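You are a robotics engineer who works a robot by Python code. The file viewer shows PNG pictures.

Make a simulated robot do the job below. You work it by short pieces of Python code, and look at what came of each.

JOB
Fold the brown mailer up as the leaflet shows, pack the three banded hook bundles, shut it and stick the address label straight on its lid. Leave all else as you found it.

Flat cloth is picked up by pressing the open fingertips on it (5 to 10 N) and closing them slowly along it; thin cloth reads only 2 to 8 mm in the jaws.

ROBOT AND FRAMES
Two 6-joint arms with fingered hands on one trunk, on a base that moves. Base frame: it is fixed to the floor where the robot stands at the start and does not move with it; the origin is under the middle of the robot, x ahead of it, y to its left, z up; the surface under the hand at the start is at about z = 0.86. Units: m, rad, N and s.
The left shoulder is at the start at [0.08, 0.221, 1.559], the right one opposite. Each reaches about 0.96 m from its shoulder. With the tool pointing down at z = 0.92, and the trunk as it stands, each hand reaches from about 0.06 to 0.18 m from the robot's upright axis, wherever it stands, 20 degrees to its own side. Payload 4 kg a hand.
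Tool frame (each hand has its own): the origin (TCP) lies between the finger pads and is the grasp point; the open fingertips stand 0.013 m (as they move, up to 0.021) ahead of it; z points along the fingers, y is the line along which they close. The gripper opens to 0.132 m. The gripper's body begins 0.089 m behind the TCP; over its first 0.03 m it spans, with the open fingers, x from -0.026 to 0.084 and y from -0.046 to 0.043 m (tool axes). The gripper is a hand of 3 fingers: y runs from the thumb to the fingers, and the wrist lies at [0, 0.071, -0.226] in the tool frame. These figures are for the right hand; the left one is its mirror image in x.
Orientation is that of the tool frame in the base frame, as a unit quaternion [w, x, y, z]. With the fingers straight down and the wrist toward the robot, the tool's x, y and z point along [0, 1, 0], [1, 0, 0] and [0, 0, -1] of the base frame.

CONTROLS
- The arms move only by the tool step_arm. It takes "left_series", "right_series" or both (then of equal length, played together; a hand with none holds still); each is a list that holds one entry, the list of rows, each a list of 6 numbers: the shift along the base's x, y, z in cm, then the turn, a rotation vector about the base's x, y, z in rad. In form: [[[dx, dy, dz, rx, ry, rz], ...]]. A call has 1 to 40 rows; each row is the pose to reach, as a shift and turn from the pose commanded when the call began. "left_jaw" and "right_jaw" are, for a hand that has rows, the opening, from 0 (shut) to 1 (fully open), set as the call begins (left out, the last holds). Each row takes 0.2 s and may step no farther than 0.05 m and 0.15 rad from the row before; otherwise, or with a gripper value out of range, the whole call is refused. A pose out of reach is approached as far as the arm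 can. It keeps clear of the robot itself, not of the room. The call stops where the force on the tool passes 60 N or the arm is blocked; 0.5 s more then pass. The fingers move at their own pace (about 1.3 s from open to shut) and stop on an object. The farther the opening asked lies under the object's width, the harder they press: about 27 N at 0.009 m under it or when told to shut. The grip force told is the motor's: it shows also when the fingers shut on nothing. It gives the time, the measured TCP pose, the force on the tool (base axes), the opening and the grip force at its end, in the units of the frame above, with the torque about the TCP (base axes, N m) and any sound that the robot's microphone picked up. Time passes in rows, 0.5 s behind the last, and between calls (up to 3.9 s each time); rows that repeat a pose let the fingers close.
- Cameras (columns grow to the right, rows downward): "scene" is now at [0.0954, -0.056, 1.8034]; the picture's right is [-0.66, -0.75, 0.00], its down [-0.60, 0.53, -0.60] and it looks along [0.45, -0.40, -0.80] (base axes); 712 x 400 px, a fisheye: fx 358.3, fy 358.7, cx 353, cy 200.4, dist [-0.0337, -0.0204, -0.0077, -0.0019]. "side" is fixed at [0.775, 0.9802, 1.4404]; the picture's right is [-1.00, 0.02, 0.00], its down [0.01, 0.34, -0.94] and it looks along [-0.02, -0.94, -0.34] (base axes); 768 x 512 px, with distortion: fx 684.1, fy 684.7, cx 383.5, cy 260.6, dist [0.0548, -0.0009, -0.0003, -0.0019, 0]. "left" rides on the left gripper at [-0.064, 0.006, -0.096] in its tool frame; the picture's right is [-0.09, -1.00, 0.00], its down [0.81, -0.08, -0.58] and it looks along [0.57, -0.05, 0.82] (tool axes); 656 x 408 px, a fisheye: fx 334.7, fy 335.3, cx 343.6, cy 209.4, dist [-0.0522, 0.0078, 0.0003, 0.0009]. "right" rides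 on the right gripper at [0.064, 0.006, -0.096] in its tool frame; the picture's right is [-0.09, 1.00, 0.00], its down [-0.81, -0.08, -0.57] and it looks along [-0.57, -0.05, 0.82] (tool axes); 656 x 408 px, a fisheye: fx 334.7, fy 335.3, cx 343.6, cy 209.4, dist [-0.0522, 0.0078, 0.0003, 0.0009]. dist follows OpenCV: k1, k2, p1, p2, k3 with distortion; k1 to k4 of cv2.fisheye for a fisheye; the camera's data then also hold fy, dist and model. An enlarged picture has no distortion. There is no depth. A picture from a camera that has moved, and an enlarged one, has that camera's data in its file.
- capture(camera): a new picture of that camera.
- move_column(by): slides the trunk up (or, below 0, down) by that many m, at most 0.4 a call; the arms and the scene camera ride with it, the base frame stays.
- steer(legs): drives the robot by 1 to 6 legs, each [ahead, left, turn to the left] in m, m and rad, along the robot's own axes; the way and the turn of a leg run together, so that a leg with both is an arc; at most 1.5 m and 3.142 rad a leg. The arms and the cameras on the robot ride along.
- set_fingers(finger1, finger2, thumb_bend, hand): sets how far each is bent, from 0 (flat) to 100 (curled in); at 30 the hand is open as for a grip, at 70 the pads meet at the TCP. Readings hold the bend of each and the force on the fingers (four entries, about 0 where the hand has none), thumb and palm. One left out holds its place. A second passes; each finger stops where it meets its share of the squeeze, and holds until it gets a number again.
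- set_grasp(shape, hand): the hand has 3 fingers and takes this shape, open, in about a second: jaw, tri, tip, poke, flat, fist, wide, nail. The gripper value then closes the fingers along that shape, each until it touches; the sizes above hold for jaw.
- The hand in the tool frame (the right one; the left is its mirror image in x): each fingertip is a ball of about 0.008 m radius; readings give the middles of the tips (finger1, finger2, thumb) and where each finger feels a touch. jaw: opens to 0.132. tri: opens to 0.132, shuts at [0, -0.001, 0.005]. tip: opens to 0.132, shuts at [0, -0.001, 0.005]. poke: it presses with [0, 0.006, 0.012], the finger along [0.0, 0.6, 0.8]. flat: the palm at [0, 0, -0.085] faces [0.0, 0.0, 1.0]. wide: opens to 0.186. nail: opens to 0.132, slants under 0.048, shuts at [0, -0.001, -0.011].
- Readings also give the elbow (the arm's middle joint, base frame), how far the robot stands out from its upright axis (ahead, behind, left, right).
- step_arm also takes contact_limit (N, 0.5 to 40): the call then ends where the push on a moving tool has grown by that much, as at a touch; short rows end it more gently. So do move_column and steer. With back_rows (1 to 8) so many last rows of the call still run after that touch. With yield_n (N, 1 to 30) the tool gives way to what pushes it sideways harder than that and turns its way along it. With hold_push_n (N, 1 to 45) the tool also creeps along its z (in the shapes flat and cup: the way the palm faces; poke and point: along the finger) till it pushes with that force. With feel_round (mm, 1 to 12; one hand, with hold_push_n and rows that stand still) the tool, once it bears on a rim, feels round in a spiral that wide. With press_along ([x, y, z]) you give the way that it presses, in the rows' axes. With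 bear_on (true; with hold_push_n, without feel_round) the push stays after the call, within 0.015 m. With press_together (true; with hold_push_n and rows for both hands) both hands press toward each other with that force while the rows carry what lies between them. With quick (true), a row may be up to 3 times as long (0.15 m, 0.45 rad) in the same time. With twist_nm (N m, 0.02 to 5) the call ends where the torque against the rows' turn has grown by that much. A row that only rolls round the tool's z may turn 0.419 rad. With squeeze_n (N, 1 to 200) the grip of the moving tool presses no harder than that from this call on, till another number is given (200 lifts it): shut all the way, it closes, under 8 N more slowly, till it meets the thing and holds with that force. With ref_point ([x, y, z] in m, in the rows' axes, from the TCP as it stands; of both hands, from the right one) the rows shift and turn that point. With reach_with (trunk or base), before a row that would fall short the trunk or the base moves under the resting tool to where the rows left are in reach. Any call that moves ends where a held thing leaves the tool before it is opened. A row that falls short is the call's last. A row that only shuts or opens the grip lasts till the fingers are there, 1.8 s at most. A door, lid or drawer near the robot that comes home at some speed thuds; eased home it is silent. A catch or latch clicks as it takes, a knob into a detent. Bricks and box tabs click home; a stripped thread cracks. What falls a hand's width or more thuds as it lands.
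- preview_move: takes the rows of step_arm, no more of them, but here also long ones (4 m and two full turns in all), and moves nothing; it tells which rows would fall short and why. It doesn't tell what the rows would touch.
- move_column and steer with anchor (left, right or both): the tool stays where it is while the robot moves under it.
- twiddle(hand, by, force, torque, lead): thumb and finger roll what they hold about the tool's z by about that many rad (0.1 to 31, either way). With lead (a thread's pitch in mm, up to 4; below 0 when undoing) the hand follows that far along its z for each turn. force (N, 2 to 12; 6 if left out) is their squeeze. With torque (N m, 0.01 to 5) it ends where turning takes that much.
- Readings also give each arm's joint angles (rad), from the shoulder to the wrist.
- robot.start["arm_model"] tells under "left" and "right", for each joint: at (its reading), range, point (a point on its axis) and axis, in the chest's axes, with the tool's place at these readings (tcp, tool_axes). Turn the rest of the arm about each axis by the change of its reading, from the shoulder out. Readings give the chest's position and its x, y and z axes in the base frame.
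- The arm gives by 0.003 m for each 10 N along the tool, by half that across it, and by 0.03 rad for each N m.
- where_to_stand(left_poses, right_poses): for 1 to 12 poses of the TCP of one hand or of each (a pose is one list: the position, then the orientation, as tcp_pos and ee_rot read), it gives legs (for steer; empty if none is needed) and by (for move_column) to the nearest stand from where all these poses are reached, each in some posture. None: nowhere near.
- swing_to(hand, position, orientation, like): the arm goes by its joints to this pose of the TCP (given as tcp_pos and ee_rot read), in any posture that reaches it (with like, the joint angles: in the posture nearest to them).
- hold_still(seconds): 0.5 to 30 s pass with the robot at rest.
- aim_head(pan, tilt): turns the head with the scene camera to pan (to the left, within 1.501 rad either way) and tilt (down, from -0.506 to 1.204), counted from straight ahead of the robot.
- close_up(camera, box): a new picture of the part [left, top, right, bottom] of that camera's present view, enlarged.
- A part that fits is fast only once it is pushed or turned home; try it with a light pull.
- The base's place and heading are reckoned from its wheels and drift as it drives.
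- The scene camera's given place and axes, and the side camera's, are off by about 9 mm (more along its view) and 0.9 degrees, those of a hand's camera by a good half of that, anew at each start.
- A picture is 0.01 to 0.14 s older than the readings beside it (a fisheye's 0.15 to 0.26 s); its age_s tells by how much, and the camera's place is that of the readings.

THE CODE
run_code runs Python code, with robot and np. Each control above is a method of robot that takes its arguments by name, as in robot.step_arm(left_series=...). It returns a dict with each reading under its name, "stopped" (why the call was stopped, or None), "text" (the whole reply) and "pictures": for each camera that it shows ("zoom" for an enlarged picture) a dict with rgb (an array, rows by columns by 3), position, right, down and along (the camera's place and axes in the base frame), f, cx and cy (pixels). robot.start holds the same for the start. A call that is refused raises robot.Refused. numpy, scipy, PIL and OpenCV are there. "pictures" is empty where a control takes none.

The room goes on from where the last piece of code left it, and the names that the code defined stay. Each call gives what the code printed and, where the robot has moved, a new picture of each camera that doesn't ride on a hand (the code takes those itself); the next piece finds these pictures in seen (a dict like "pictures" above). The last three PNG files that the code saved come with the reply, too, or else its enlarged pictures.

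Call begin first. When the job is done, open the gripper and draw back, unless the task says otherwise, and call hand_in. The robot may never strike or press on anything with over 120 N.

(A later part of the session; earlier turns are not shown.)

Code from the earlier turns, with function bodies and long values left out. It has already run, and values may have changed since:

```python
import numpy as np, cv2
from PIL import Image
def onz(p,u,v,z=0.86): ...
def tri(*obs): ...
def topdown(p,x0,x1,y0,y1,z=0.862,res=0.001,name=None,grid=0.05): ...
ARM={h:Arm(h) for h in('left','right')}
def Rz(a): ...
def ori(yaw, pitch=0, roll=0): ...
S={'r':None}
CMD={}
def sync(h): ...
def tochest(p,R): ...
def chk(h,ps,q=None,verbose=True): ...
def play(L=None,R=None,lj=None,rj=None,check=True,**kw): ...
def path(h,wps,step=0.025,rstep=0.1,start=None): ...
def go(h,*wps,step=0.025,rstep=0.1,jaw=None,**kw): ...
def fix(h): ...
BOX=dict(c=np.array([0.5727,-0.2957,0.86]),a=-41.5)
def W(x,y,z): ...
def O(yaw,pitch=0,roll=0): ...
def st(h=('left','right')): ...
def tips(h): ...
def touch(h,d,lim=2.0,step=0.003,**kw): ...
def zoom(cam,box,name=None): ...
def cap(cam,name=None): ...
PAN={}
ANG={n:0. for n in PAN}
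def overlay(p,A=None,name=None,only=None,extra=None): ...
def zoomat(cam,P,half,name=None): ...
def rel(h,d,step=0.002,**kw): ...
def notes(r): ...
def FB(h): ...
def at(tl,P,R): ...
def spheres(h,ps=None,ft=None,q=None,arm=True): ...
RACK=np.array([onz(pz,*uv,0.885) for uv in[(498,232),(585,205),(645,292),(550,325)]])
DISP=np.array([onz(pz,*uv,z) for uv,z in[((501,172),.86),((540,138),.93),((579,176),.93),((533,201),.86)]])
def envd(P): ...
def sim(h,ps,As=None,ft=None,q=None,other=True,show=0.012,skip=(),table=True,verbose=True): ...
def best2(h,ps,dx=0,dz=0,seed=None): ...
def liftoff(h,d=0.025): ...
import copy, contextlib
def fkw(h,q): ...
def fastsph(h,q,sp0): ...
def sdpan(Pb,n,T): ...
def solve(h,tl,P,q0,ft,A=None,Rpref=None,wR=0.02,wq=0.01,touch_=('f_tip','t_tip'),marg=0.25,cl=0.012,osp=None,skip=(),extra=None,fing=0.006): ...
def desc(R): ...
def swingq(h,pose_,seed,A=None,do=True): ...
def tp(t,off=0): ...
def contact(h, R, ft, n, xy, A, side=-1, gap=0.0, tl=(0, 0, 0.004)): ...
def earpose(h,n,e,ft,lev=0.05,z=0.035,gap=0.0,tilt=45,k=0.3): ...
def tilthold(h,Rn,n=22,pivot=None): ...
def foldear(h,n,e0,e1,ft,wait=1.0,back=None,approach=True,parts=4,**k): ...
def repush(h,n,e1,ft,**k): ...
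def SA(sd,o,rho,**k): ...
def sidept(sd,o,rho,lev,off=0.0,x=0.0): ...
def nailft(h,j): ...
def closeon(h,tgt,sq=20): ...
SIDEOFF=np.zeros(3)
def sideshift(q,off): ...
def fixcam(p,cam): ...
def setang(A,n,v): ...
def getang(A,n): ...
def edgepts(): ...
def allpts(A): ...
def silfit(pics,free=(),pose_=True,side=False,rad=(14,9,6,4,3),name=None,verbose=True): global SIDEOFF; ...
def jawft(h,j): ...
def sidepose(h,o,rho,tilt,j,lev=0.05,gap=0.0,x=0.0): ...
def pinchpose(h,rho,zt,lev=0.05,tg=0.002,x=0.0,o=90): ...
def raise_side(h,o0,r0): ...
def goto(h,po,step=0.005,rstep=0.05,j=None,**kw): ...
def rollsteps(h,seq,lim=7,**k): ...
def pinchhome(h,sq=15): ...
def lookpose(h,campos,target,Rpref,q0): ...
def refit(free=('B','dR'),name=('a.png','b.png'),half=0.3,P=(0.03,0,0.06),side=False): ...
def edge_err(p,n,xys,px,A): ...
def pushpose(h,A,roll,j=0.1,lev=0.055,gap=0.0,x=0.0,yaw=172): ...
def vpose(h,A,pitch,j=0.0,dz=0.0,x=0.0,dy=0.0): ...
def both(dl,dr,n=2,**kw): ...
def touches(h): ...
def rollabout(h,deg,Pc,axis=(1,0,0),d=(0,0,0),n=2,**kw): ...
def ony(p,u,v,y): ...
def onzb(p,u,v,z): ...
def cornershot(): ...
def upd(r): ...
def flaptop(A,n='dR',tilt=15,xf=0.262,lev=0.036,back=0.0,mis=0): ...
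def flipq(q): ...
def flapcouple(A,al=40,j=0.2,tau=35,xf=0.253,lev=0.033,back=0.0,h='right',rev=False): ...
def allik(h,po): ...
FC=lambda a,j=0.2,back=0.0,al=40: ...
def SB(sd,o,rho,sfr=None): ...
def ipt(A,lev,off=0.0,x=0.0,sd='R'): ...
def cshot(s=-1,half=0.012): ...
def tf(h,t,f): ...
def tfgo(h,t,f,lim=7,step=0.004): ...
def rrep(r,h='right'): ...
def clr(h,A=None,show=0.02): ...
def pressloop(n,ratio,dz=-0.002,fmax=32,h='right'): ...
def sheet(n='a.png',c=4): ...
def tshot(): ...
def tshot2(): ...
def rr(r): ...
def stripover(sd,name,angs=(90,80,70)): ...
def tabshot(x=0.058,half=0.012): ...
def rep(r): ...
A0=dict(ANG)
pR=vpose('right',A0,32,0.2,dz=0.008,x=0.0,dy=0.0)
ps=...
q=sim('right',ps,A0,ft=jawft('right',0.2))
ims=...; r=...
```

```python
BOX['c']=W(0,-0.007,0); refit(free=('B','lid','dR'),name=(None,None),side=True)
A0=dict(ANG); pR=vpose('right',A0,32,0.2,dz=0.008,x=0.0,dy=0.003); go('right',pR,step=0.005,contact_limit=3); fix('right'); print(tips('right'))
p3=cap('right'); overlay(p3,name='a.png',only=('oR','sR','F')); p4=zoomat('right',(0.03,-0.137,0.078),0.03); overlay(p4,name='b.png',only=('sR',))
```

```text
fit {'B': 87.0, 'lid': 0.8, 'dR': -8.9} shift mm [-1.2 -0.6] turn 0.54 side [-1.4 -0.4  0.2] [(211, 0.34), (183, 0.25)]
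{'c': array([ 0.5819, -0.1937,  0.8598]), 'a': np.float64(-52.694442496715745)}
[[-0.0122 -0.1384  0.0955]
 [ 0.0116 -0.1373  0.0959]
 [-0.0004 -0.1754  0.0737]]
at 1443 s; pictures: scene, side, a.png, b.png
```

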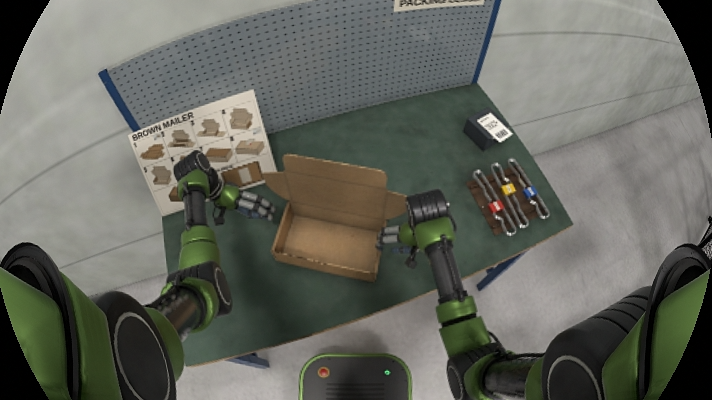

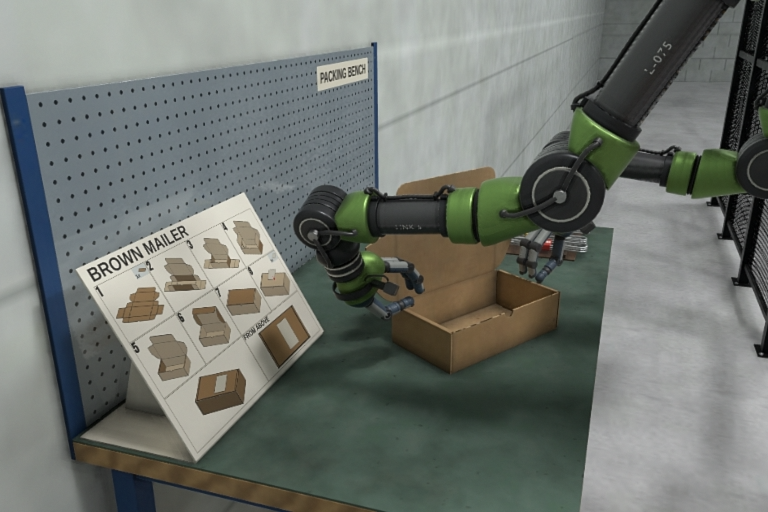

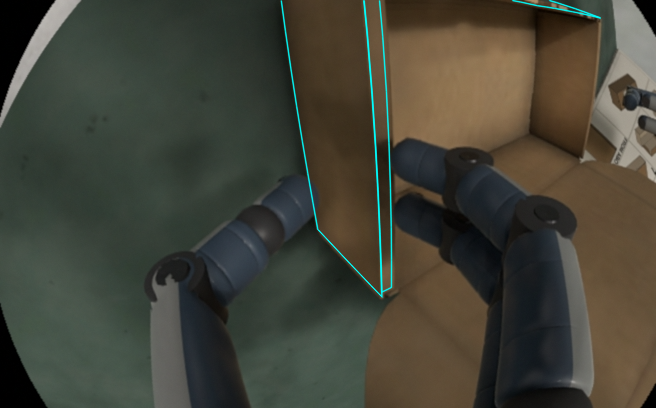

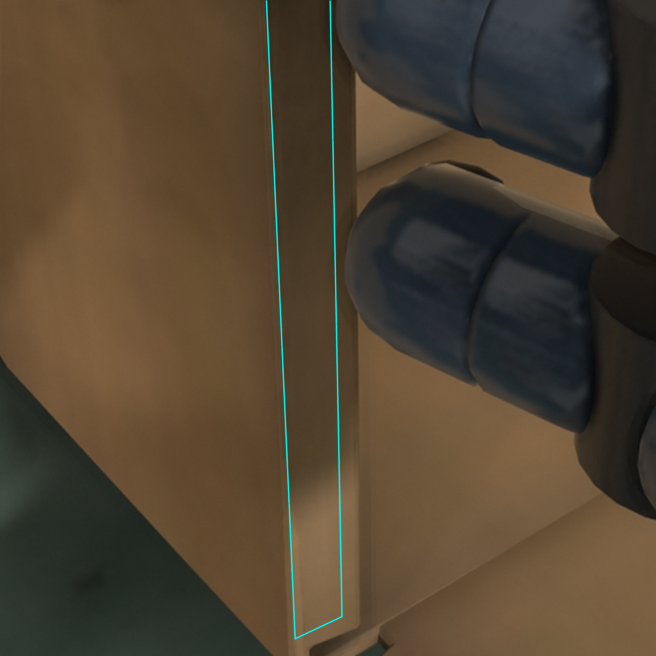

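```python
rel('right',[0,0.001,0],step=0.001); r=touch('right',[0,0,-0.014],lim=2.5,step=0.002); rrep(r); ims=[cshot()]
if r['stopped']:
    for k in range(8):
        r=rel('right',[0,0,-0.002],step=0.001); rrep(r)
        if FB('right')[2]>24 or r['stopped'] or tips('right')[:2,2].mean()<0.081: break
    ims.append(cshot())
    if FB('right')[2]>15:
        for k in range(2): r=upd(robot.hold_still(seconds=20)); rrep(r)
    ims.append(cshot())
liftoff('right',0.04); ims.append(cshot()); sheet(); zoomat('left',(0.041,-0.132,0.003),0.03,'b.png')
```

```text
STOP stopped in row 6 (right hand): the force on the tool changed by as much as was asked; the commanded pose now lies on the row's line, as far along as the tool got
[-0.137   0.0863] [-0.7 -0.4  0.9] [1.1, 0.1, 0.1, 0.0, 0.0, 0.2] [[-0.1355, 0.0785], None, None]
[-0.1368  0.0858] [ 2.3 -0.3  3.7] [2.7, 1.6, 0.0, 0.0, 0.0, 0.1] [[-0.1359, 0.0774], [-0.1358, 0.0782], None]
[-0.1371  0.0861] [-0.2  0.2  9. ] [3.1, 5.4, 0.1, 0.0, 0.1, 0.1] [[-0.1355, 0.0799], [-0.1351, 0.079], None]
[-0.1368  0.0842] [ 0.5  0.4 12.7] [6.3, 6.2, 0.1, 0.0, 0.1, 0.0] [[-0.1365, 0.0776], [-0.1365, 0.0773], None]
[-0.1366  0.0837] [ 0.5 -0.1 14.7] [8.2, 7.3, 0.0, 0.0, 0.0, 0.1] [[-0.1365, 0.0767], [-0.1359, 0.0768], None]
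[-0.1371  0.0836] [-0.2 -0.4 19.2] [9.8, 9.4, 0.1, 0.1, 0.0, 0.0] [[-0.137, 0.0786], [-0.1372, 0.0786], None]
[-0.1362  0.0833] [-1.8 -0.2 21.4] [11.6, 10.3, 0.0, 0.1, 0.0, 0.0] [[-0.1364, 0.0776], [-0.1365, 0.0775], None]
[-0.1349  0.0815] [-0.8 -0.7 26.5] [17.0, 11.7, 0.1, 0.0, 0.0, 0.1] [[-0.1333, 0.0753], [-0.1332, 0.076], None]
[-0.1363  0.0814] [-0.8 -0.7 26.1] [18.4, 14.3, 0.0, 0.1, 0.0, 0.0] [[-0.1331, 0.075], [-0.1335, 0.0748], None]
[-0.1355  0.0815] [-1.8 -1.2 26.1] [20.2, 13.4, 0.0, 0.0, 0.1, 0.0] [[-0.1331, 0.0751], [-0.1322, 0.0754], None]
at 1492 s; pictures: scene, side, a.png, b.png
```

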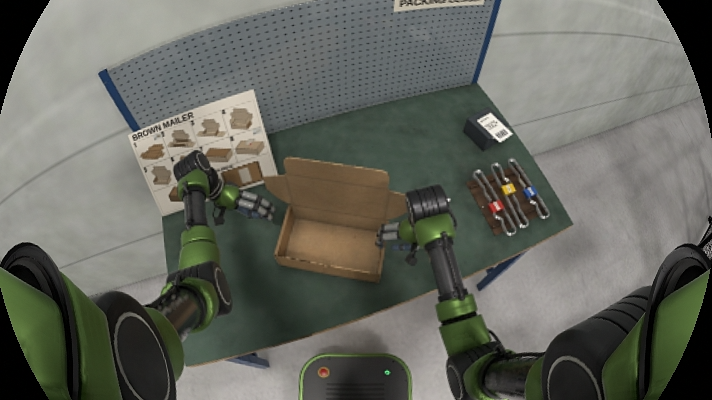

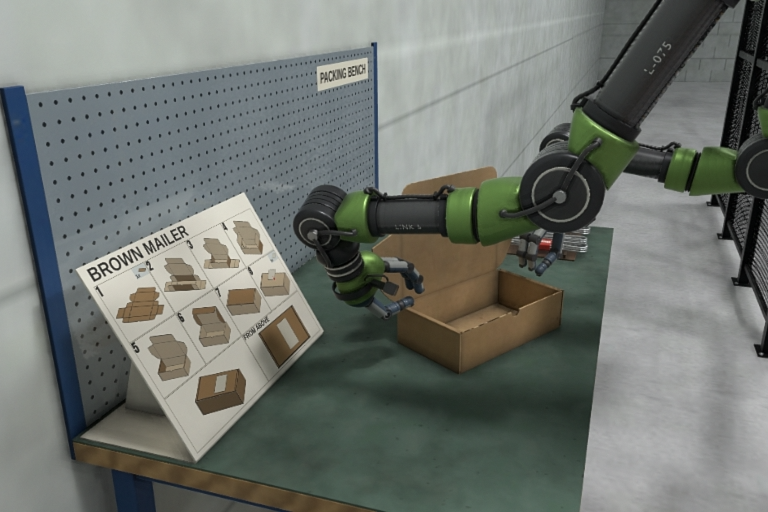

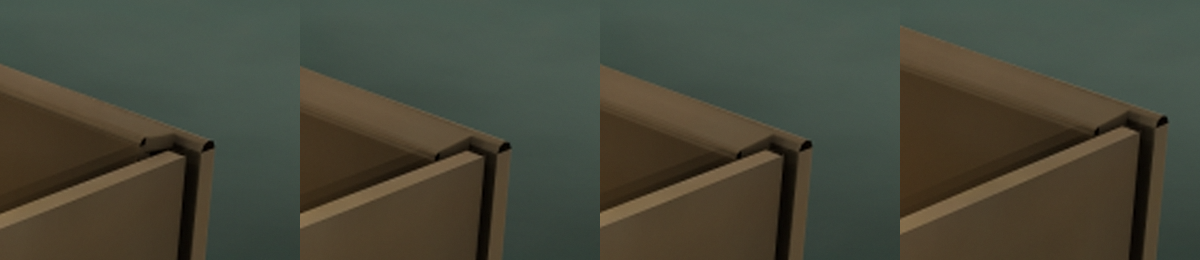

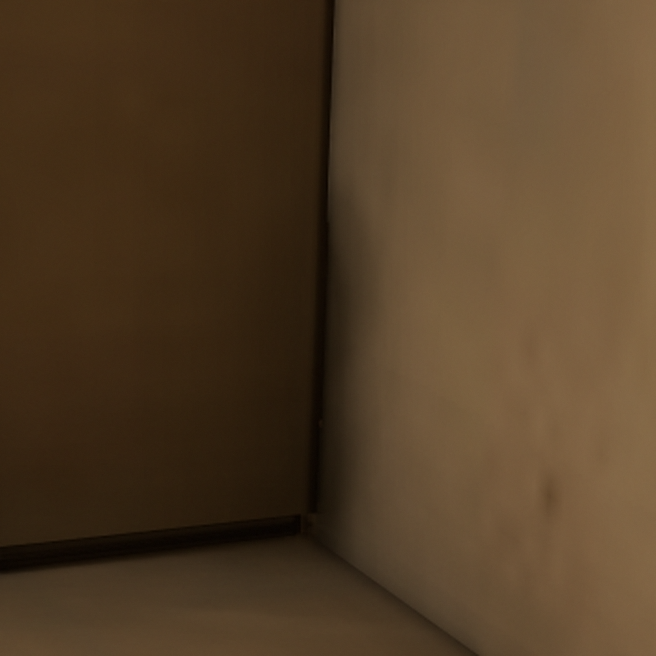

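```python
ANG.update(sR=92,iR=88); BOX['c']=W(0,-0.012,0); refit(free=('B','lid','dR'),name=(None,None))
pb1=zoom('scene',[455,145,565,245],'a.png'); zoom('side',[500,205,610,278],'b.png'); zoom('scene',[455,100,525,160],'c.png')
print(RACK, DISP, S['r']['robot x, y, heading'])
```

```text
fit {'B': 86.6, 'lid': 1.1, 'dR': -6.9} shift mm [-4.4  3.8] turn 2.14 side [ 0. -0. -0.] [(203, 0.26), (188, 0.25)]
{'c': array([ 0.5727, -0.1952,  0.8598]), 'a': np.float64(-50.551551031622466)}
[[ 0.4977 -0.6655  0.885 ]
 [ 0.4103 -0.8901  0.885 ]
 [ 0.1818 -0.7916  0.885 ]
 [ 0.27   -0.5684  0.885 ]] [[ 0.6238 -0.8351  0.86  ]
 [ 0.6066 -0.9382  0.93  ]
 [ 0.4654 -0.9097  0.93  ]
 [ 0.5079 -0.8236  0.86  ]] [0.1626, 0.0711, -0.707]
at 1492 s; pictures: a.png, b.png, c.png
```

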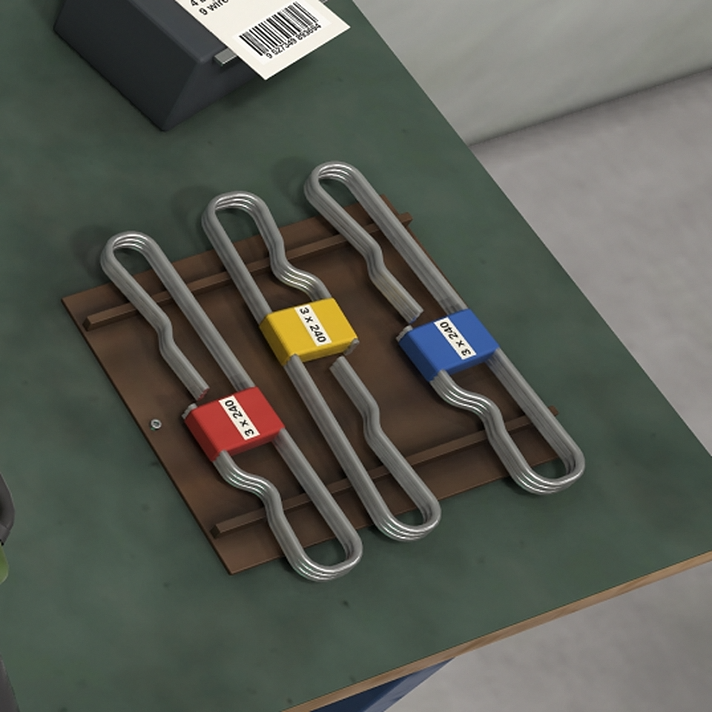

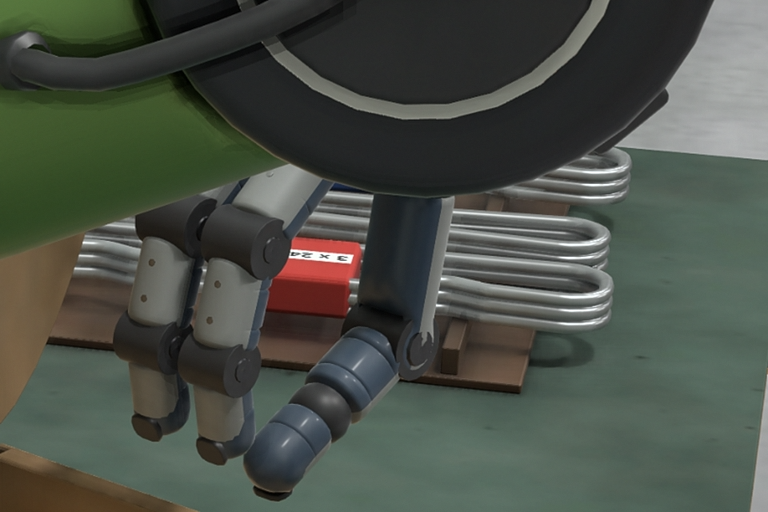

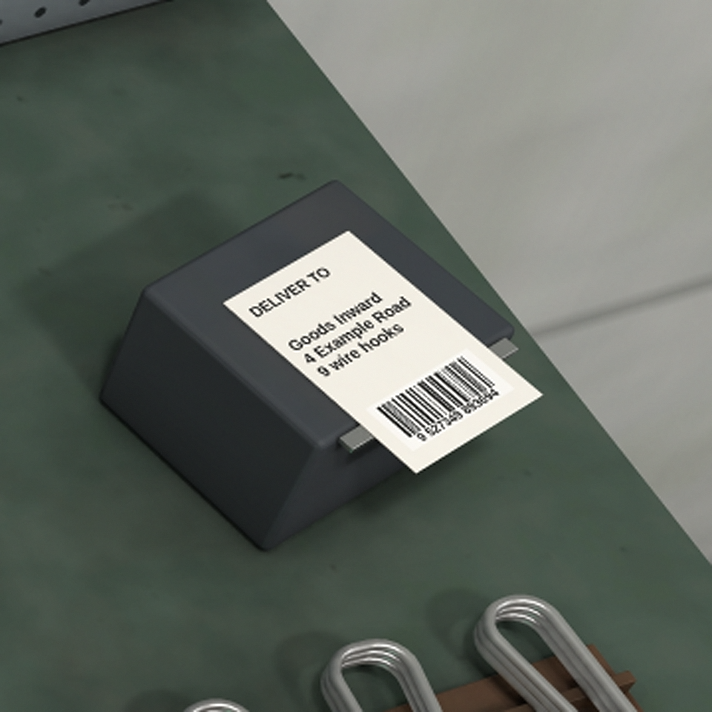

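```python
ps=path('right',[(W(-0.05,-0.2,0.2),O(120,25)),(W(-0.08,-0.28,0.26),O(150,15))],step=0.025); 
if sim('right',ps) is not None: play(R=ps,rj=0.5,contact_limit=6)
pb1=zoom('scene',[455,145,565,245],'a.png'); pb2=zoom('side',[490,200,610,280],'b.png'); pb3=zoom('scene',[440,215,600,330],'c.png')
print(SIDEOFF)
```

```text
right n 12 margin 0.07 other (278, 'f_mid', 'f_tip', 0) | 
[-1.6008 -0.518   0.2048]
at 1502 s; pictures: scene, side, a.png, b.png, c.png
```

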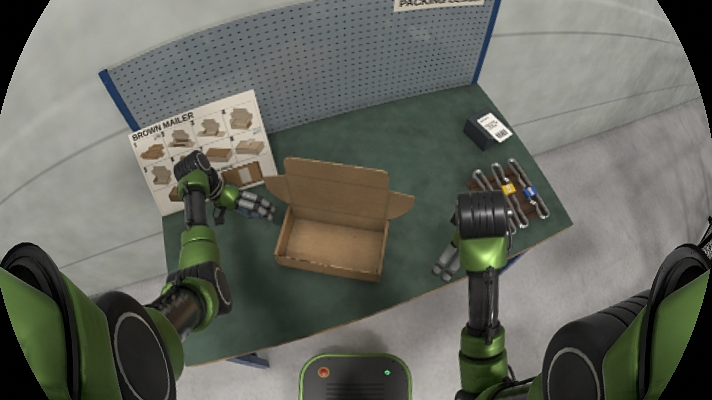

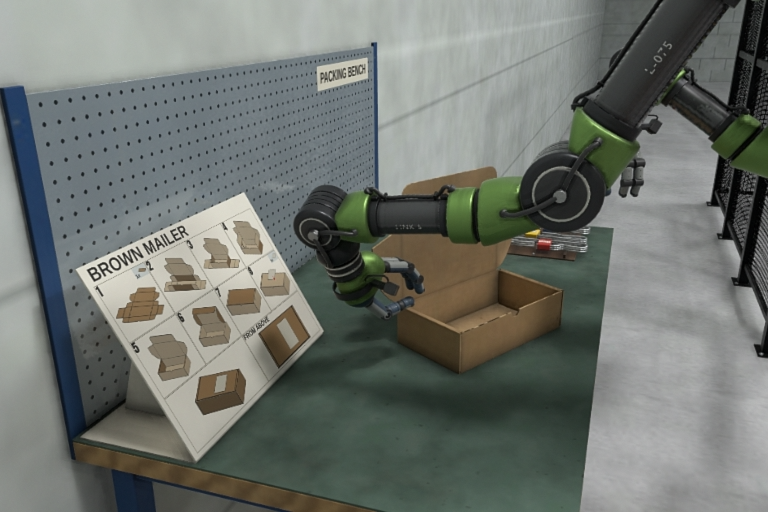

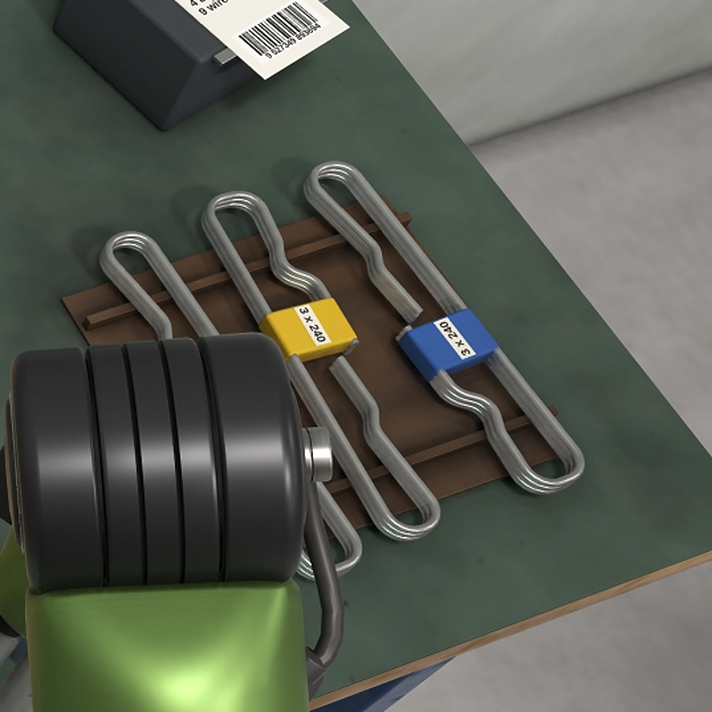

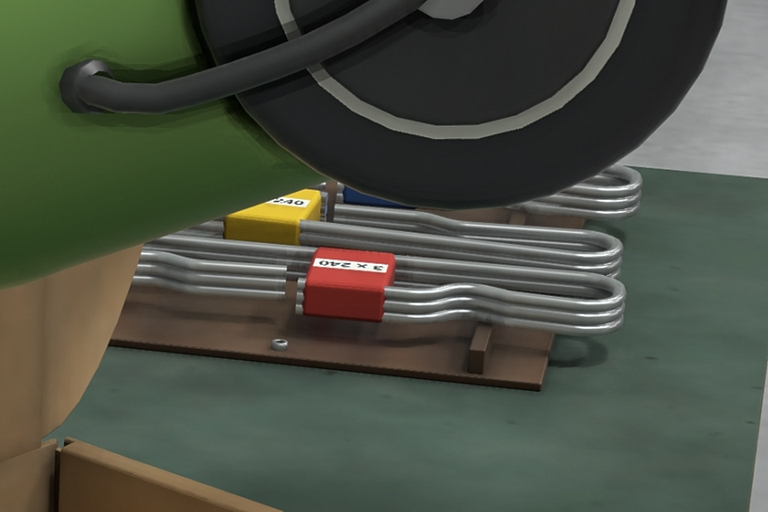

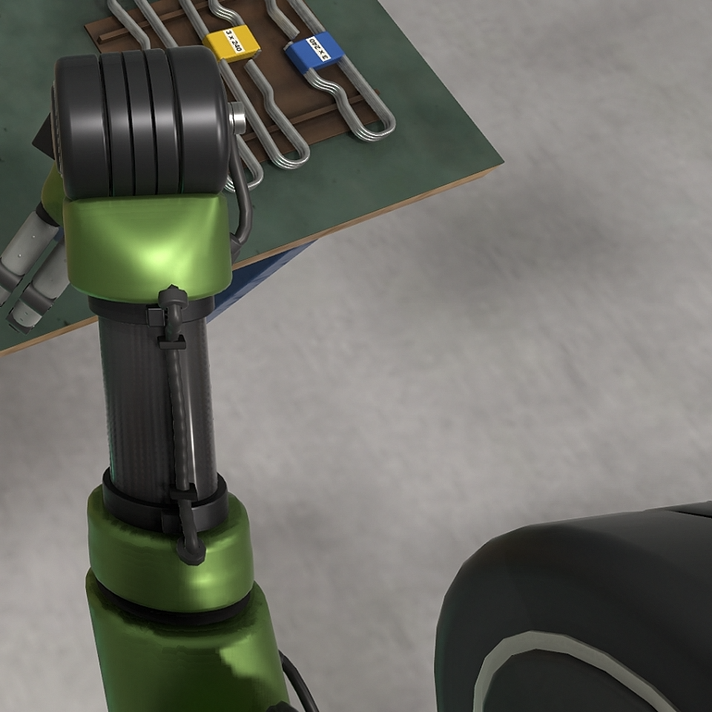

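```python
for a,b in (((194,409),(304,284)),((222,450),(384,288)),((257,387),(316,249)),((282,426),(395,252))): print(tri((pb1,*a),(pb2,*b)))
zt=0.9035
for nm,pts in (('red',[(194,409),(257,387),(282,426),(222,450)]),('yel',[(269,313),(336,297),(359,336),(291,355)]),('blue',[(409,331),(474,307),(500,343),(438,369)])):
    P=np.array([onz(pb1,*p,zt) for p in pts]); print(nm,P.mean(0),'w',np.linalg.norm(P[1]-P[0]+P[2]-P[3])/2,'l',np.linalg.norm(P[3]-P[0]+P[2]-P[1])/2)
for nm,pts in (('red',[(124,232),(338,566)]),('yel',[(229,192),(420,527)]),('blue',[(328,162),(562,478)])):
    P=np.array([onz(pb1,*p,zt-0.004) for p in pts]); d=P[0]-P[1]; print(nm,P.round(4).tolist(),np.linalg.norm(d),np.degrees(np.arctan2(d[1],d[0])))
ps_=cap('scene'); print('leg foot',onz(ps_,480,288,0.0),'left leg foot',onz(ps_,268,364,0.0), 'bench corner',onz(ps_,573,224,0.86))
print(S['r']['stands out'],S['r']['trunk travel left (down, up)'])
Image.fromarray(topdown(pb1,0.17,0.52,-0.92,-0.55,z=zt-0.004,res=0.0005)).save('a.png')
```

```text
(array([ 0.3623, -0.6445,  0.8858]), [0.0006329867953029557, 0.0006329867953028261])
(array([ 0.334 , -0.6337,  0.8876]), [0.0003716574130242904, 0.00037165741302448756])
(array([ 0.3478, -0.6847,  0.8865]), [0.0011144758376165982, 0.0011144758376165718])
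(array([ 0.3207, -0.6714,  0.8898]), [7.339295496790199e-05, 7.339295496802663e-05])
red [ 0.339  -0.6467  0.9035] w 0.04154392138186124 l 0.02811115468862461
yel [ 0.3494 -0.7314  0.9035] w 0.04464247797968652 l 0.029121944574983814
blue [ 0.2898 -0.7881  0.9035] w 0.04564506122752127 l 0.027307382976720966
red [[0.4671, -0.7012, 0.8995], [0.2452, -0.6158, 0.8995]] 0.2377452363557301 -21.049380855332917
yel [[0.444, -0.7747, 0.8995], [0.2298, -0.6705, 0.8995]] 0.2381923232760701 -25.95246474670848
blue [[0.418, -0.8409, 0.8995], [0.1956, -0.7579, 0.8995]] 0.23733607966859452 -20.46133542838033
leg foot [ 0.1685 -0.8238  0.    ] left leg foot [0.5903 0.2829 0.    ] bench corner [ 0.0994 -0.8533  0.86  ]
[0.613, 0.29, 0.458, 0.3] [-0.816, 0.024]
at 1502 s; pictures: a.png
```

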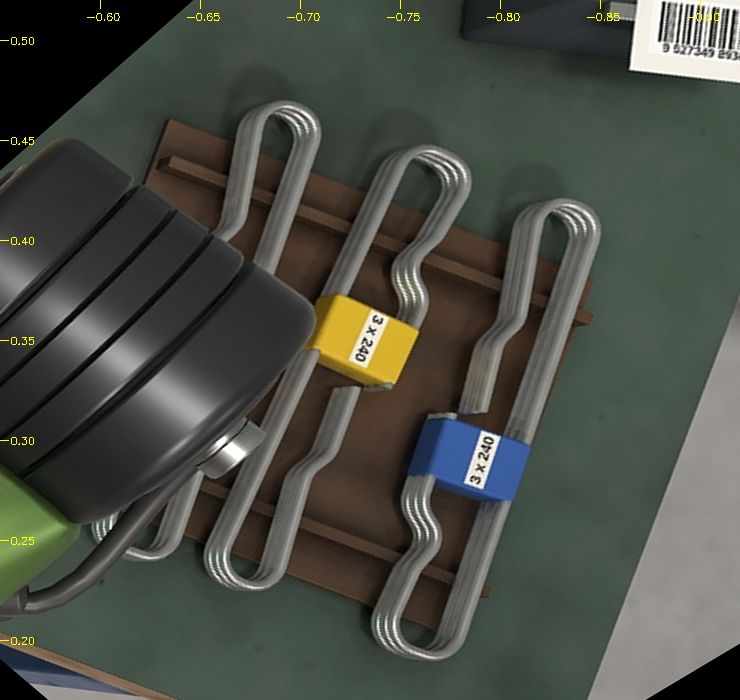

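```python
@contextlib.contextmanager
def standat(x,y,hd,z):
    r0=S['r']; r=dict(r0); r['chest position']=[x,y,z]; r['chest axes']=Rz(hd).T.tolist(); r['robot x, y, heading']=[x,y,np.radians(hd)]; S['r']=r
    try: yield
    finally: S['r']=r0
def Ow(hd,pitch=0,roll=0): return ori(hd,pitch,roll)
picks=[(np.array([0.342,-0.657,0.885]),Ow(69)),(np.array([0.353,-0.742,0.885]),Ow(64)),(np.array([0.293,-0.80,0.885]),Ow(69.5)),(np.array([0.293,-0.80,0.98]),Ow(69.5))]
places=[(W(0.008,0.0,0.016),O(180)),(W(0.0,0,0.13),O(180)),(W(0.03,0,0.016),O(90)),(W(-0.03,0,0.016),O(90)),(W(0,0,0.1),O(90))]
e0=np.array([0.4747,0.0696]); et=np.array([0.0995,-0.8455])-e0; et/=np.linalg.norm(et); en=np.array([-et[1],et[0]]); print(et,en)
res=[]
for along in (0.25,0.33,0.41,0.49):
  for dist in (0.22,0.28):
    for hd in (-22,-37,-52):
      for z in (1.56,1.48):
        c=e0+et*along-en*dist
        with standat(c[0],c[1],hd,z):
            m=[]
            for po in picks+places:
                q,e=ARM['right'].ik(*tochest(*po),np.array([-0.2,0.3,1.2,-0.3,-1.2,-1.8]),it=40); m.append(min(ARM['right'].margin(q),q[2]-0.15) if e<1e-3 else -1)
        res.append((round(min(m),2),along,dist,hd,z,c.round(3).tolist(),np.round(m,2).tolist()))
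for r_ in sorted(res,reverse=True)[:8]: print(r_)
print('now along',(np.array([0.1626,0.0711])-e0)@et,'dist',-(np.array([0.1626,0.0711])-e0)@en)
```

```text
[-0.3794 -0.9252] [ 0.9252 -0.3794]
(-1, 0.49, 0.28, -22, 1.56, [0.03, -0.278], [0.43, 0.52, 0.7, 0.48, -1.0, 0.26, -1.0, -1.0, -1.0])
(-1, 0.49, 0.28, -22, 1.48, [0.03, -0.278], [0.25, 0.33, 0.52, 0.3, -1.0, 0.43, -1.0, -1.0, -1.0])
(-1, 0.49, 0.28, -37, 1.56, [0.03, -0.278], [0.44, 0.53, 0.69, 0.46, -1.0, -1.0, -1.0, -1.0, -1.0])
(-1, 0.49, 0.28, -37, 1.48, [0.03, -0.278], [0.26, 0.34, 0.5, 0.29, -1.0, -1.0, -1.0, -1.0, -1.0])
(-1, 0.49, 0.28, -52, 1.56, [0.03, -0.278], [0.51, 0.62, 0.73, 0.5, -1.0, -1.0, -1.0, -1.0, -1.0])
(-1, 0.49, 0.28, -52, 1.48, [0.03, -0.278], [0.32, 0.41, 0.53, 0.32, -1.0, -1.0, -1.0, -1.0, -1.0])
(-1, 0.49, 0.22, -22, 1.56, [0.085, -0.3], [0.41, 0.51, 0.73, 0.51, -1.0, 0.51, -1.0, -1.0, -1.0])
(-1, 0.49, 0.22, -22, 1.48, [0.085, -0.3], [0.23, 0.33, 0.55, 0.32, 0.42, 0.31, -1.0, -1.0, -1.0])
now along 0.11701071731418458 dist 0.28933916436186097
at 1502 s; pictures: none, as the robot has not moved
```

```python
@contextlib.contextmanager
def boxat(c,a):
    b=dict(BOX); BOX['c']=np.array([c[0],c[1],b['c'][2]]); BOX['a']=a
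    try: yield
    finally: BOX.update(b)
res=[]
for balong,bd,ba in ((0.38,0.20,-22.3),(0.38,0.17,-22.3),(0.38,0.18,-35)):
  with boxat(e0+et*balong+en*bd,ba):
    places=[(W(0.008,0.0,0.016),O(180)),(W(0.0,0,0.13),O(180)),(W(0.03,0,0.016),O(90)),(W(-0.03,0,0.016),O(90)),(W(0,0,0.1),O(90))]
    for along in (0.38,0.46):
      for dist in (0.22,0.28):
        for hd in (-22,-35):
          for z in (1.56,1.51):
            c=e0+et*along-en*dist
            with standat(c[0],c[1],hd,z):
                m=[]
                for po in picks+places:
                    q,e=ARM['right'].ik(*tochest(*po),np.array([-0.2,0.3,1.2,-0.3,-1.2,-1.8]),it=40); m.append(min(ARM['right'].margin(q),q[2]-0.15) if e<1e-3 else -1)
            res.append((float(round(min(m),2)),balong,bd,ba,along,dist,hd,z,np.round(m,2).tolist()))
for r_ in sorted(res,reverse=True)[:12]: print(r_)
```

```text
(0.07, 0.38, 0.17, -22.3, 0.38, 0.28, -35, 1.56, [0.61, 0.69, 0.86, 0.63, 0.65, 0.49, 0.37, 0.26, 0.07])
(0.03, 0.38, 0.2, -22.3, 0.38, 0.28, -22, 1.56, [0.63, 0.69, 0.88, 0.65, 0.64, 0.49, 0.34, 0.22, 0.03])
(0.02, 0.38, 0.2, -22.3, 0.38, 0.22, -35, 1.56, [0.61, 0.67, 0.86, 0.63, 0.69, 0.52, 0.33, 0.2, 0.02])
(-1.0, 0.38, 0.2, -22.3, 0.46, 0.28, -22, 1.56, [0.48, 0.56, 0.75, 0.53, 0.84, 0.64, -1.0, 0.26, 0.04])
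(-1.0, 0.38, 0.2, -22.3, 0.46, 0.28, -22, 1.51, [0.37, 0.45, 0.64, 0.42, 0.74, 0.58, 0.23, 0.08, -1.0])
(-1.0, 0.38, 0.2, -22.3, 0.46, 0.28, -35, 1.56, [0.48, 0.57, 0.73, 0.51, 0.75, 0.62, -1.0, -1.0, 0.19])
(-1.0, 0.38, 0.2, -22.3, 0.46, 0.28, -35, 1.51, [0.37, 0.45, 0.61, 0.4, 0.72, 0.55, -1.0, 0.22, 0.03])
(-1.0, 0.38, 0.2, -22.3, 0.46, 0.22, -22, 1.56, [0.48, 0.56, 0.78, 0.56, 0.91, 0.72, 0.26, 0.14, -1.0])
(-1.0, 0.38, 0.2, -22.3, 0.46, 0.22, -22, 1.51, [0.36, 0.45, 0.67, 0.44, 0.81, 0.6, 0.08, -1.0, -1.0])
(-1.0, 0.38, 0.2, -22.3, 0.46, 0.22, -35, 1.56, [0.46, 0.54, 0.73, 0.52, 0.87, 0.68, -1.0, 0.26, 0.03])
(-1.0, 0.38, 0.2, -22.3, 0.46, 0.22, -35, 1.51, [0.34, 0.43, 0.62, 0.4, 0.77, 0.61, 0.22, 0.08, -1.0])
(-1.0, 0.38, 0.2, -22.3, 0.38, 0.28, -22, 1.51, [0.51, 0.58, 0.76, 0.53, 0.56, 0.43, 0.18, 0.07, -1.0])
at 1502 s; pictures: none, as the robot has not moved
```

```python
def RB(ahead,left,z):
    x,y,hd=S['r']['robot x, y, heading']; return np.array([x+ahead*np.cos(hd)-left*np.sin(hd),y+ahead*np.sin(hd)+left*np.cos(hd),z])
def RO(yaw,pitch=0,roll=0): return Rz(np.degrees(S['r']['robot x, y, heading'][2]))@ori(yaw,pitch,roll)
sync('left'); sync('right')
p,R_=CMD['left']; ps=path('left',[(p+[0,0,0.05],R_),(RB(0.42,0.27,1.10),RO(-120,30))],step=0.03)
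q=sim('left',ps); print(q)
if q is not None: play(L=ps,lj=0.3,contact_limit=8)
c1=np.r_[e0+et*0.38+en*0.185,BOX['c'][2]]; a1=-22.3
g0=at(np.array([0,-0.0005,0.0045]),(0,-0.1374,0.048),O(90,10)); up=(g0[0]+[0,0,0.07],g0[1])
ps=path('right',[(W(-0.03,-0.2,0.17),O(115,22)),up,g0],step=0.02); q=sim('right',ps,ft=jawft('right',0.3))
c0,a0=BOX['c'].copy(),BOX['a']; loc=Rz(a0).T@(g0[0]-c0)
ps2=[(c0+(c1-c0)*t+Rz(a0+(a1-a0)*t)@loc,Rz((a1-a0)*t)@g0[1]) for t in np.linspace(0,1,12)]
print(sim('right',ps2,q=q,skip=tuple(PAN)), c1, ps2[-1][0])
```

```text
left n 9 margin 0.03 other (322, 'upper', 'upper', 0) | 
[ 0.2541  0.0615  2.038  -0.1368 -1.9736 -2.4066]
IK FAIL row 11 of 16 [-0.4368  0.1185  1.6254 -0.4705 -2.0071 -1.1097]
right n 12 margin 0.18 other (211, 'wj', 'f_mid', 0) | 
[-0.0385  0.3081  1.1661 -0.5136 -1.3472 -1.77  ] [ 0.5017 -0.3522  0.8598] [ 0.4495 -0.4796  0.9123]
at 1510 s; pictures: scene, side
```

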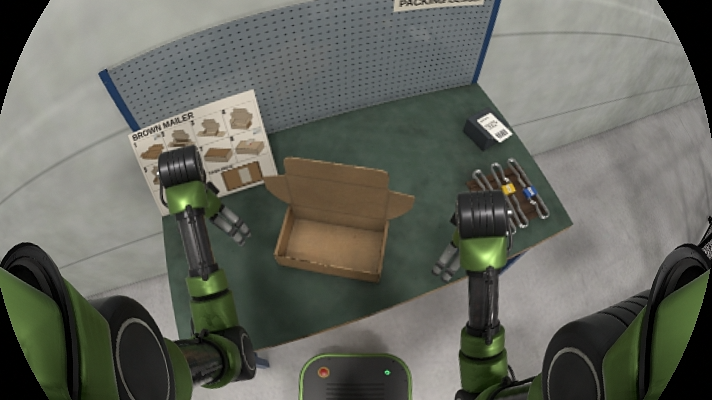

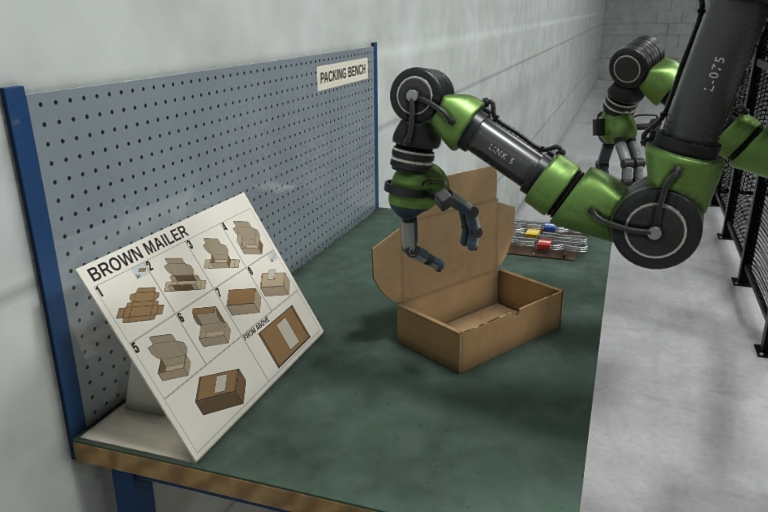

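```python
import inspect
print(BOX, ANG)
st()
```

```text
{'c': array([ 0.5727, -0.1952,  0.8598]), 'a': np.float64(-50.551551031622466)} {'base': 0.0, 'F': 89.5, 'B': np.float64(86.62916568149681), 'lid': np.float64(1.0794579039199104), 'tuck': np.float64(0.5129242204687918), 'eFL': 90, 'eBL': 90, 'oL': 90, 'sL': 89, 'iL': 91, 'dL': np.float64(0.16620821561732999), 'eFR': 91, 'eBR': 91, 'oR': 90, 'sR': 92, 'iR': 88, 'dR': np.float64(-6.913931993361766)}
left B [-0.1013  0.1919  0.239 ] cmd-meas [ 0.0016 -0.0003  0.0012] F_B [ 1.  -0.2 -0.9] op 0.0388 g 0.1 ff [0.1, 0.1, 0.0, 0.0, 0.0, 0.0]
right B [-0.0826 -0.2812  0.2506] cmd-meas [-0.0001 -0.0001 -0.0005] F_B [-0.7 -0.1  0.2] op 0.0654 g 0.0 ff [0.0, 0.0, 0.0, 0.1, 0.0, 0.0]
at 1510 s; pictures: none, as the robot has not moved
```

```python
p=cap('scene','a.png'); p2=cap('side','b.png'); p3=cap('right','c.png')
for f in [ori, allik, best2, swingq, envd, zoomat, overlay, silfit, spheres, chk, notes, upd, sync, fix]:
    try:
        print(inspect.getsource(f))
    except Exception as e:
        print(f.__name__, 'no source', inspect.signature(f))
print(picks)
```

```text
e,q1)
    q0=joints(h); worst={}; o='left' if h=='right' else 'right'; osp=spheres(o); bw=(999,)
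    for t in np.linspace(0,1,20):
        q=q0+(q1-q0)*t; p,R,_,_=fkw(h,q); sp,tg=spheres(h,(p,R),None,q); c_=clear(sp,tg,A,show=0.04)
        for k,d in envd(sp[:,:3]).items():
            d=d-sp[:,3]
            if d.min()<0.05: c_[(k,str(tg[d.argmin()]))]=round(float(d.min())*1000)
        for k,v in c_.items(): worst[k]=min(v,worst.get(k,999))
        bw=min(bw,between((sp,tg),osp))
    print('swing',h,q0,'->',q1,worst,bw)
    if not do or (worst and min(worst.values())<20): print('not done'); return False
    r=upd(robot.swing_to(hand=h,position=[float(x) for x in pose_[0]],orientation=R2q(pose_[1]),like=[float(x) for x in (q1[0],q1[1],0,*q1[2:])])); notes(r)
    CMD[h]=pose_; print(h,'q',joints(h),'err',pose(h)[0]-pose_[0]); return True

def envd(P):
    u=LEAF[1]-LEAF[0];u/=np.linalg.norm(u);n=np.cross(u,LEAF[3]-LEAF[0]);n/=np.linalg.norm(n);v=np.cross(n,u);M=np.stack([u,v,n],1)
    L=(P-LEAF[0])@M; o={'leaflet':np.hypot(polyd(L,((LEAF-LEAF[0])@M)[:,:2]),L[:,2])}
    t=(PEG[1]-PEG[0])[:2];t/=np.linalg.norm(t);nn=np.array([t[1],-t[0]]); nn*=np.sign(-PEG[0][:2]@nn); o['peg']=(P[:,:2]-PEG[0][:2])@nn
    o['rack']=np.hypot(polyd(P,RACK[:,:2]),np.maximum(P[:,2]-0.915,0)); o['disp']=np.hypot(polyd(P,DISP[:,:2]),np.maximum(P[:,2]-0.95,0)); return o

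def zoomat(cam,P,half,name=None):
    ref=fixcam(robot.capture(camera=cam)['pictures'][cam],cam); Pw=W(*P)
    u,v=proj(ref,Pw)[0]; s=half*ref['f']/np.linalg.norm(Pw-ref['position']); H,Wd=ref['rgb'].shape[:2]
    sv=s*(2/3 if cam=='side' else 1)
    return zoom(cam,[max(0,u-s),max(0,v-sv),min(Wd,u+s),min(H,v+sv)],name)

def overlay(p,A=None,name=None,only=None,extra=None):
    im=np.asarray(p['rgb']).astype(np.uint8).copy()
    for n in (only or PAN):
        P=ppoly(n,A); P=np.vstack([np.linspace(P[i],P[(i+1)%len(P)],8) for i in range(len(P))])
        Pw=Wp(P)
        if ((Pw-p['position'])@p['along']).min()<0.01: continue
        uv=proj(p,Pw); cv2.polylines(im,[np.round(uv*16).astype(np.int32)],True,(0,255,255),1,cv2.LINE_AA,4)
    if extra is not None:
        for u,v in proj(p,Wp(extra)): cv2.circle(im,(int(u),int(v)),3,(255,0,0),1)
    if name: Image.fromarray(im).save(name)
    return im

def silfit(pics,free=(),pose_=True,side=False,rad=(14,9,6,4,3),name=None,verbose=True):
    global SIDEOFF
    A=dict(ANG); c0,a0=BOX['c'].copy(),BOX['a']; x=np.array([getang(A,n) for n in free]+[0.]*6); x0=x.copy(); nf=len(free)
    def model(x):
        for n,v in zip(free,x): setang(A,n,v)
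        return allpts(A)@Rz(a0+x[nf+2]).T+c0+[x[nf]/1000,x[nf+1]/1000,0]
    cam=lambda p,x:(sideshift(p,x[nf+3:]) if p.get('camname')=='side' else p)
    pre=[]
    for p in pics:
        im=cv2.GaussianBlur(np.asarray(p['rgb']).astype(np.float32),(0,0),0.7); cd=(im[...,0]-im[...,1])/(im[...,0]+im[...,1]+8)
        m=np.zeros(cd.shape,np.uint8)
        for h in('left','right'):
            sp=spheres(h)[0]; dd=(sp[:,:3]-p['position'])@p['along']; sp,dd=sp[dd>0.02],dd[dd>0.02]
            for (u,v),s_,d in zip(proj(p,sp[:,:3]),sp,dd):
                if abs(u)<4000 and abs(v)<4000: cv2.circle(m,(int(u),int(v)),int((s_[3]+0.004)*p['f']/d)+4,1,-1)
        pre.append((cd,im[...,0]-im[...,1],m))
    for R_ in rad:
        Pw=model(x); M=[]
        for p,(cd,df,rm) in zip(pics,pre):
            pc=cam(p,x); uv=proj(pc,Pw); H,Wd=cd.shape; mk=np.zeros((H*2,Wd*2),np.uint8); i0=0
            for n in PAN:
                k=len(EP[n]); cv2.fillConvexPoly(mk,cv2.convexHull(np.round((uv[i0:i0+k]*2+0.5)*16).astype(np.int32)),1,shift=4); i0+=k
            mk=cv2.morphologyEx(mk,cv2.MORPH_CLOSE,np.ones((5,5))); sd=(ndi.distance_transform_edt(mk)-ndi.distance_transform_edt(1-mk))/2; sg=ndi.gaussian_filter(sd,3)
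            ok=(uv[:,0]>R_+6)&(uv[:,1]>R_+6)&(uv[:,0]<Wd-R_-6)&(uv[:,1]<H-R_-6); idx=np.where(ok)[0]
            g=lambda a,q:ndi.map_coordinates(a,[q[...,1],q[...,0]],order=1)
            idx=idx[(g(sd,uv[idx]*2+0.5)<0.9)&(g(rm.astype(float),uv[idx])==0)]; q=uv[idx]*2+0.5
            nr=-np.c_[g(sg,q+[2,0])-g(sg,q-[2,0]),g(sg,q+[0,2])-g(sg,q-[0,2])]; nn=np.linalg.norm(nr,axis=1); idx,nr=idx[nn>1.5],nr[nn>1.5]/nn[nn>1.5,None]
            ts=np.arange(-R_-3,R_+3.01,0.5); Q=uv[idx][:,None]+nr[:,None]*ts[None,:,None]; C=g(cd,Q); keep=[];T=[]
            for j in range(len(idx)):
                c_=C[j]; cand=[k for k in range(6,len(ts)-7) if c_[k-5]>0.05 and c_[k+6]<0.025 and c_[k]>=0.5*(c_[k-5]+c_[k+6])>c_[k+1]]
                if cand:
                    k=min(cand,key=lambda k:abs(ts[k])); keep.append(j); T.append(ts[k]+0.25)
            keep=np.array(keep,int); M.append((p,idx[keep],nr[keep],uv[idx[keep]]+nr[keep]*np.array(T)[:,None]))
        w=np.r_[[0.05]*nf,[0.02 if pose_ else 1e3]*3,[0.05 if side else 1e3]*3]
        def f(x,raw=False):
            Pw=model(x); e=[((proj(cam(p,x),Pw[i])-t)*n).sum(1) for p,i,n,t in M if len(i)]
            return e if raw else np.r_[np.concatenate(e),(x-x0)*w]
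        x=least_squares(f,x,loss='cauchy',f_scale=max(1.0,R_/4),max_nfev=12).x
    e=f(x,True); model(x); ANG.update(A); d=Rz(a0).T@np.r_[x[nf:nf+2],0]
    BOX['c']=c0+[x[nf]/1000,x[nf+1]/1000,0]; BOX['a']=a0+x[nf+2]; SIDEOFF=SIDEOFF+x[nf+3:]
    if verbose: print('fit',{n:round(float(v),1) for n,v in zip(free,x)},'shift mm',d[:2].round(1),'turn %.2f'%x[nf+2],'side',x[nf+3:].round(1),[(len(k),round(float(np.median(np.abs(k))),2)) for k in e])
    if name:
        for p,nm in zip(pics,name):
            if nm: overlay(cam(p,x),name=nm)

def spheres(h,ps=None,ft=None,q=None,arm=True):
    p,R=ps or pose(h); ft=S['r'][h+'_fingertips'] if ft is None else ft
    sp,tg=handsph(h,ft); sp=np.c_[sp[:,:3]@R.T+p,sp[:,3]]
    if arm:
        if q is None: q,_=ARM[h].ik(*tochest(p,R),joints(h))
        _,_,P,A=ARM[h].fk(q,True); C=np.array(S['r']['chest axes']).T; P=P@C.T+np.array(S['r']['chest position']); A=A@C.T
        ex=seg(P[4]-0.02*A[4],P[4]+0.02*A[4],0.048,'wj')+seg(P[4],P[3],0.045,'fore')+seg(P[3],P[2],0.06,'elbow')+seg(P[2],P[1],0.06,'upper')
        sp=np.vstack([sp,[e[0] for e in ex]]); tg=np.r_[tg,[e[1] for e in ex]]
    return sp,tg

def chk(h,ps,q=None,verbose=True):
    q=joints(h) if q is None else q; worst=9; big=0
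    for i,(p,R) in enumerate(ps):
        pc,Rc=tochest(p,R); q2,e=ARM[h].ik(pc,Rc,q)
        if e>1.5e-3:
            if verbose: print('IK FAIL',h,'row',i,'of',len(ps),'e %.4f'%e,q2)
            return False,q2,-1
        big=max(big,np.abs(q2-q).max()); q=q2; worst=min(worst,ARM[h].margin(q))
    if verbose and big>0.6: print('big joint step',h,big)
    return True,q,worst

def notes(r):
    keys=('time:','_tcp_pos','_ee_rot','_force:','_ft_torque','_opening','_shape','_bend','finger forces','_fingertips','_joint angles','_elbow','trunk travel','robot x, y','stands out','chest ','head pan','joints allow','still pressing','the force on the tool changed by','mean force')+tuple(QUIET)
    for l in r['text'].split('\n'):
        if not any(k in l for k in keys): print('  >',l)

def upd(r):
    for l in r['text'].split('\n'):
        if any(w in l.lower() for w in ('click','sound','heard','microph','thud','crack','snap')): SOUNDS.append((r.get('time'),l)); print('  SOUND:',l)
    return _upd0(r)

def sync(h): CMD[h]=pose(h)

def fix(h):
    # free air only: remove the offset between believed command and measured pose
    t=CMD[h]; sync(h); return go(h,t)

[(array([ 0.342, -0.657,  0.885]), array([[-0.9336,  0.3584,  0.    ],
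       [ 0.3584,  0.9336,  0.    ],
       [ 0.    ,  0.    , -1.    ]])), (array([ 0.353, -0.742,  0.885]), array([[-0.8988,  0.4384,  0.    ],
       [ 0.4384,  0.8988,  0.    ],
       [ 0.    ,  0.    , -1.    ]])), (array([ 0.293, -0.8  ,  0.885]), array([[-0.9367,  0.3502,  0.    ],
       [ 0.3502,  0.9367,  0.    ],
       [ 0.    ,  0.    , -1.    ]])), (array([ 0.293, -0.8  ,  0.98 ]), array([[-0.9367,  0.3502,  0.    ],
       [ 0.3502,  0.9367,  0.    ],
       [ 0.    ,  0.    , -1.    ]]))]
at 1510 s; pictures: a.png, b.png, c.png
```

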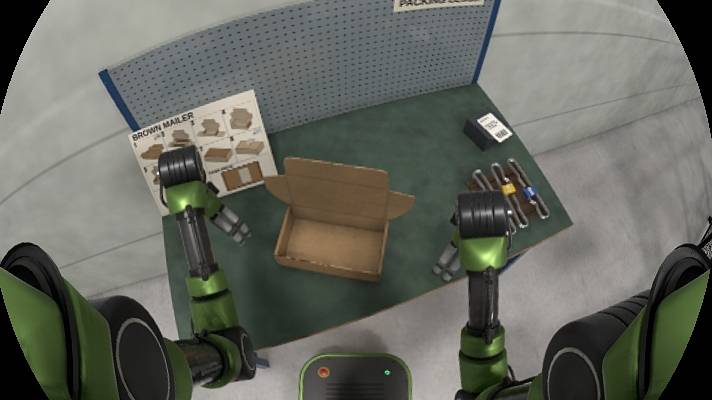

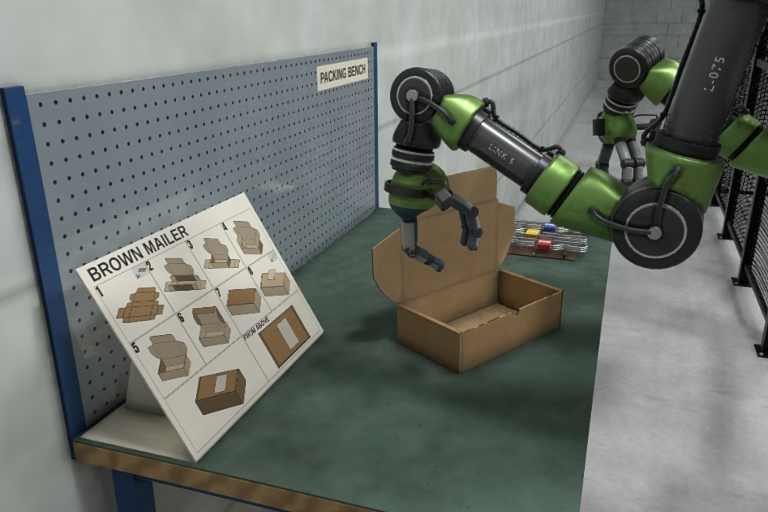

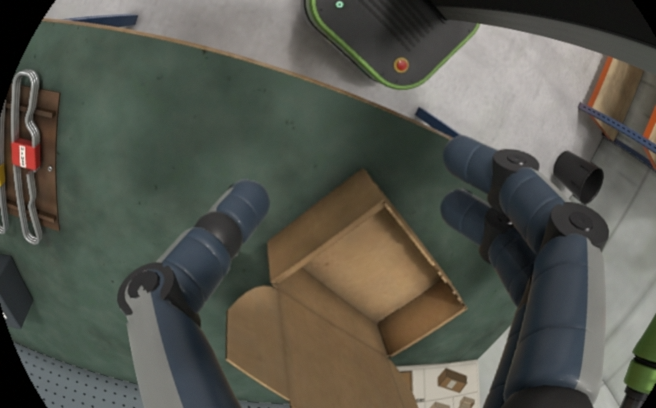

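```python
z1=zoom('side',[130,230,340,430],'a.png'); z2=zoom('side',[190,210,330,370],'b.png')
g0=at(np.array([0,-0.0005,0.0045]),(0,-0.1374,0.048),O(90,10))
g1=at(np.array([0,-0.0005,0.0045]),(0,-0.1374,0.115),O(90,22))
g2=at(np.array([0,-0.0005,0.0045]),(-0.02,-0.20,0.16),O(110,22))
ps=path('right',[g2,g1,g0]); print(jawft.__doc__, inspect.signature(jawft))
sim('right',ps,ft=jawft(0.4))
```

```text
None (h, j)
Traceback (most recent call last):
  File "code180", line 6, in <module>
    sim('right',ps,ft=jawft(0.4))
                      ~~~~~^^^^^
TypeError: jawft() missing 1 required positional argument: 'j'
at 1510 s; pictures: a.png, b.png
```

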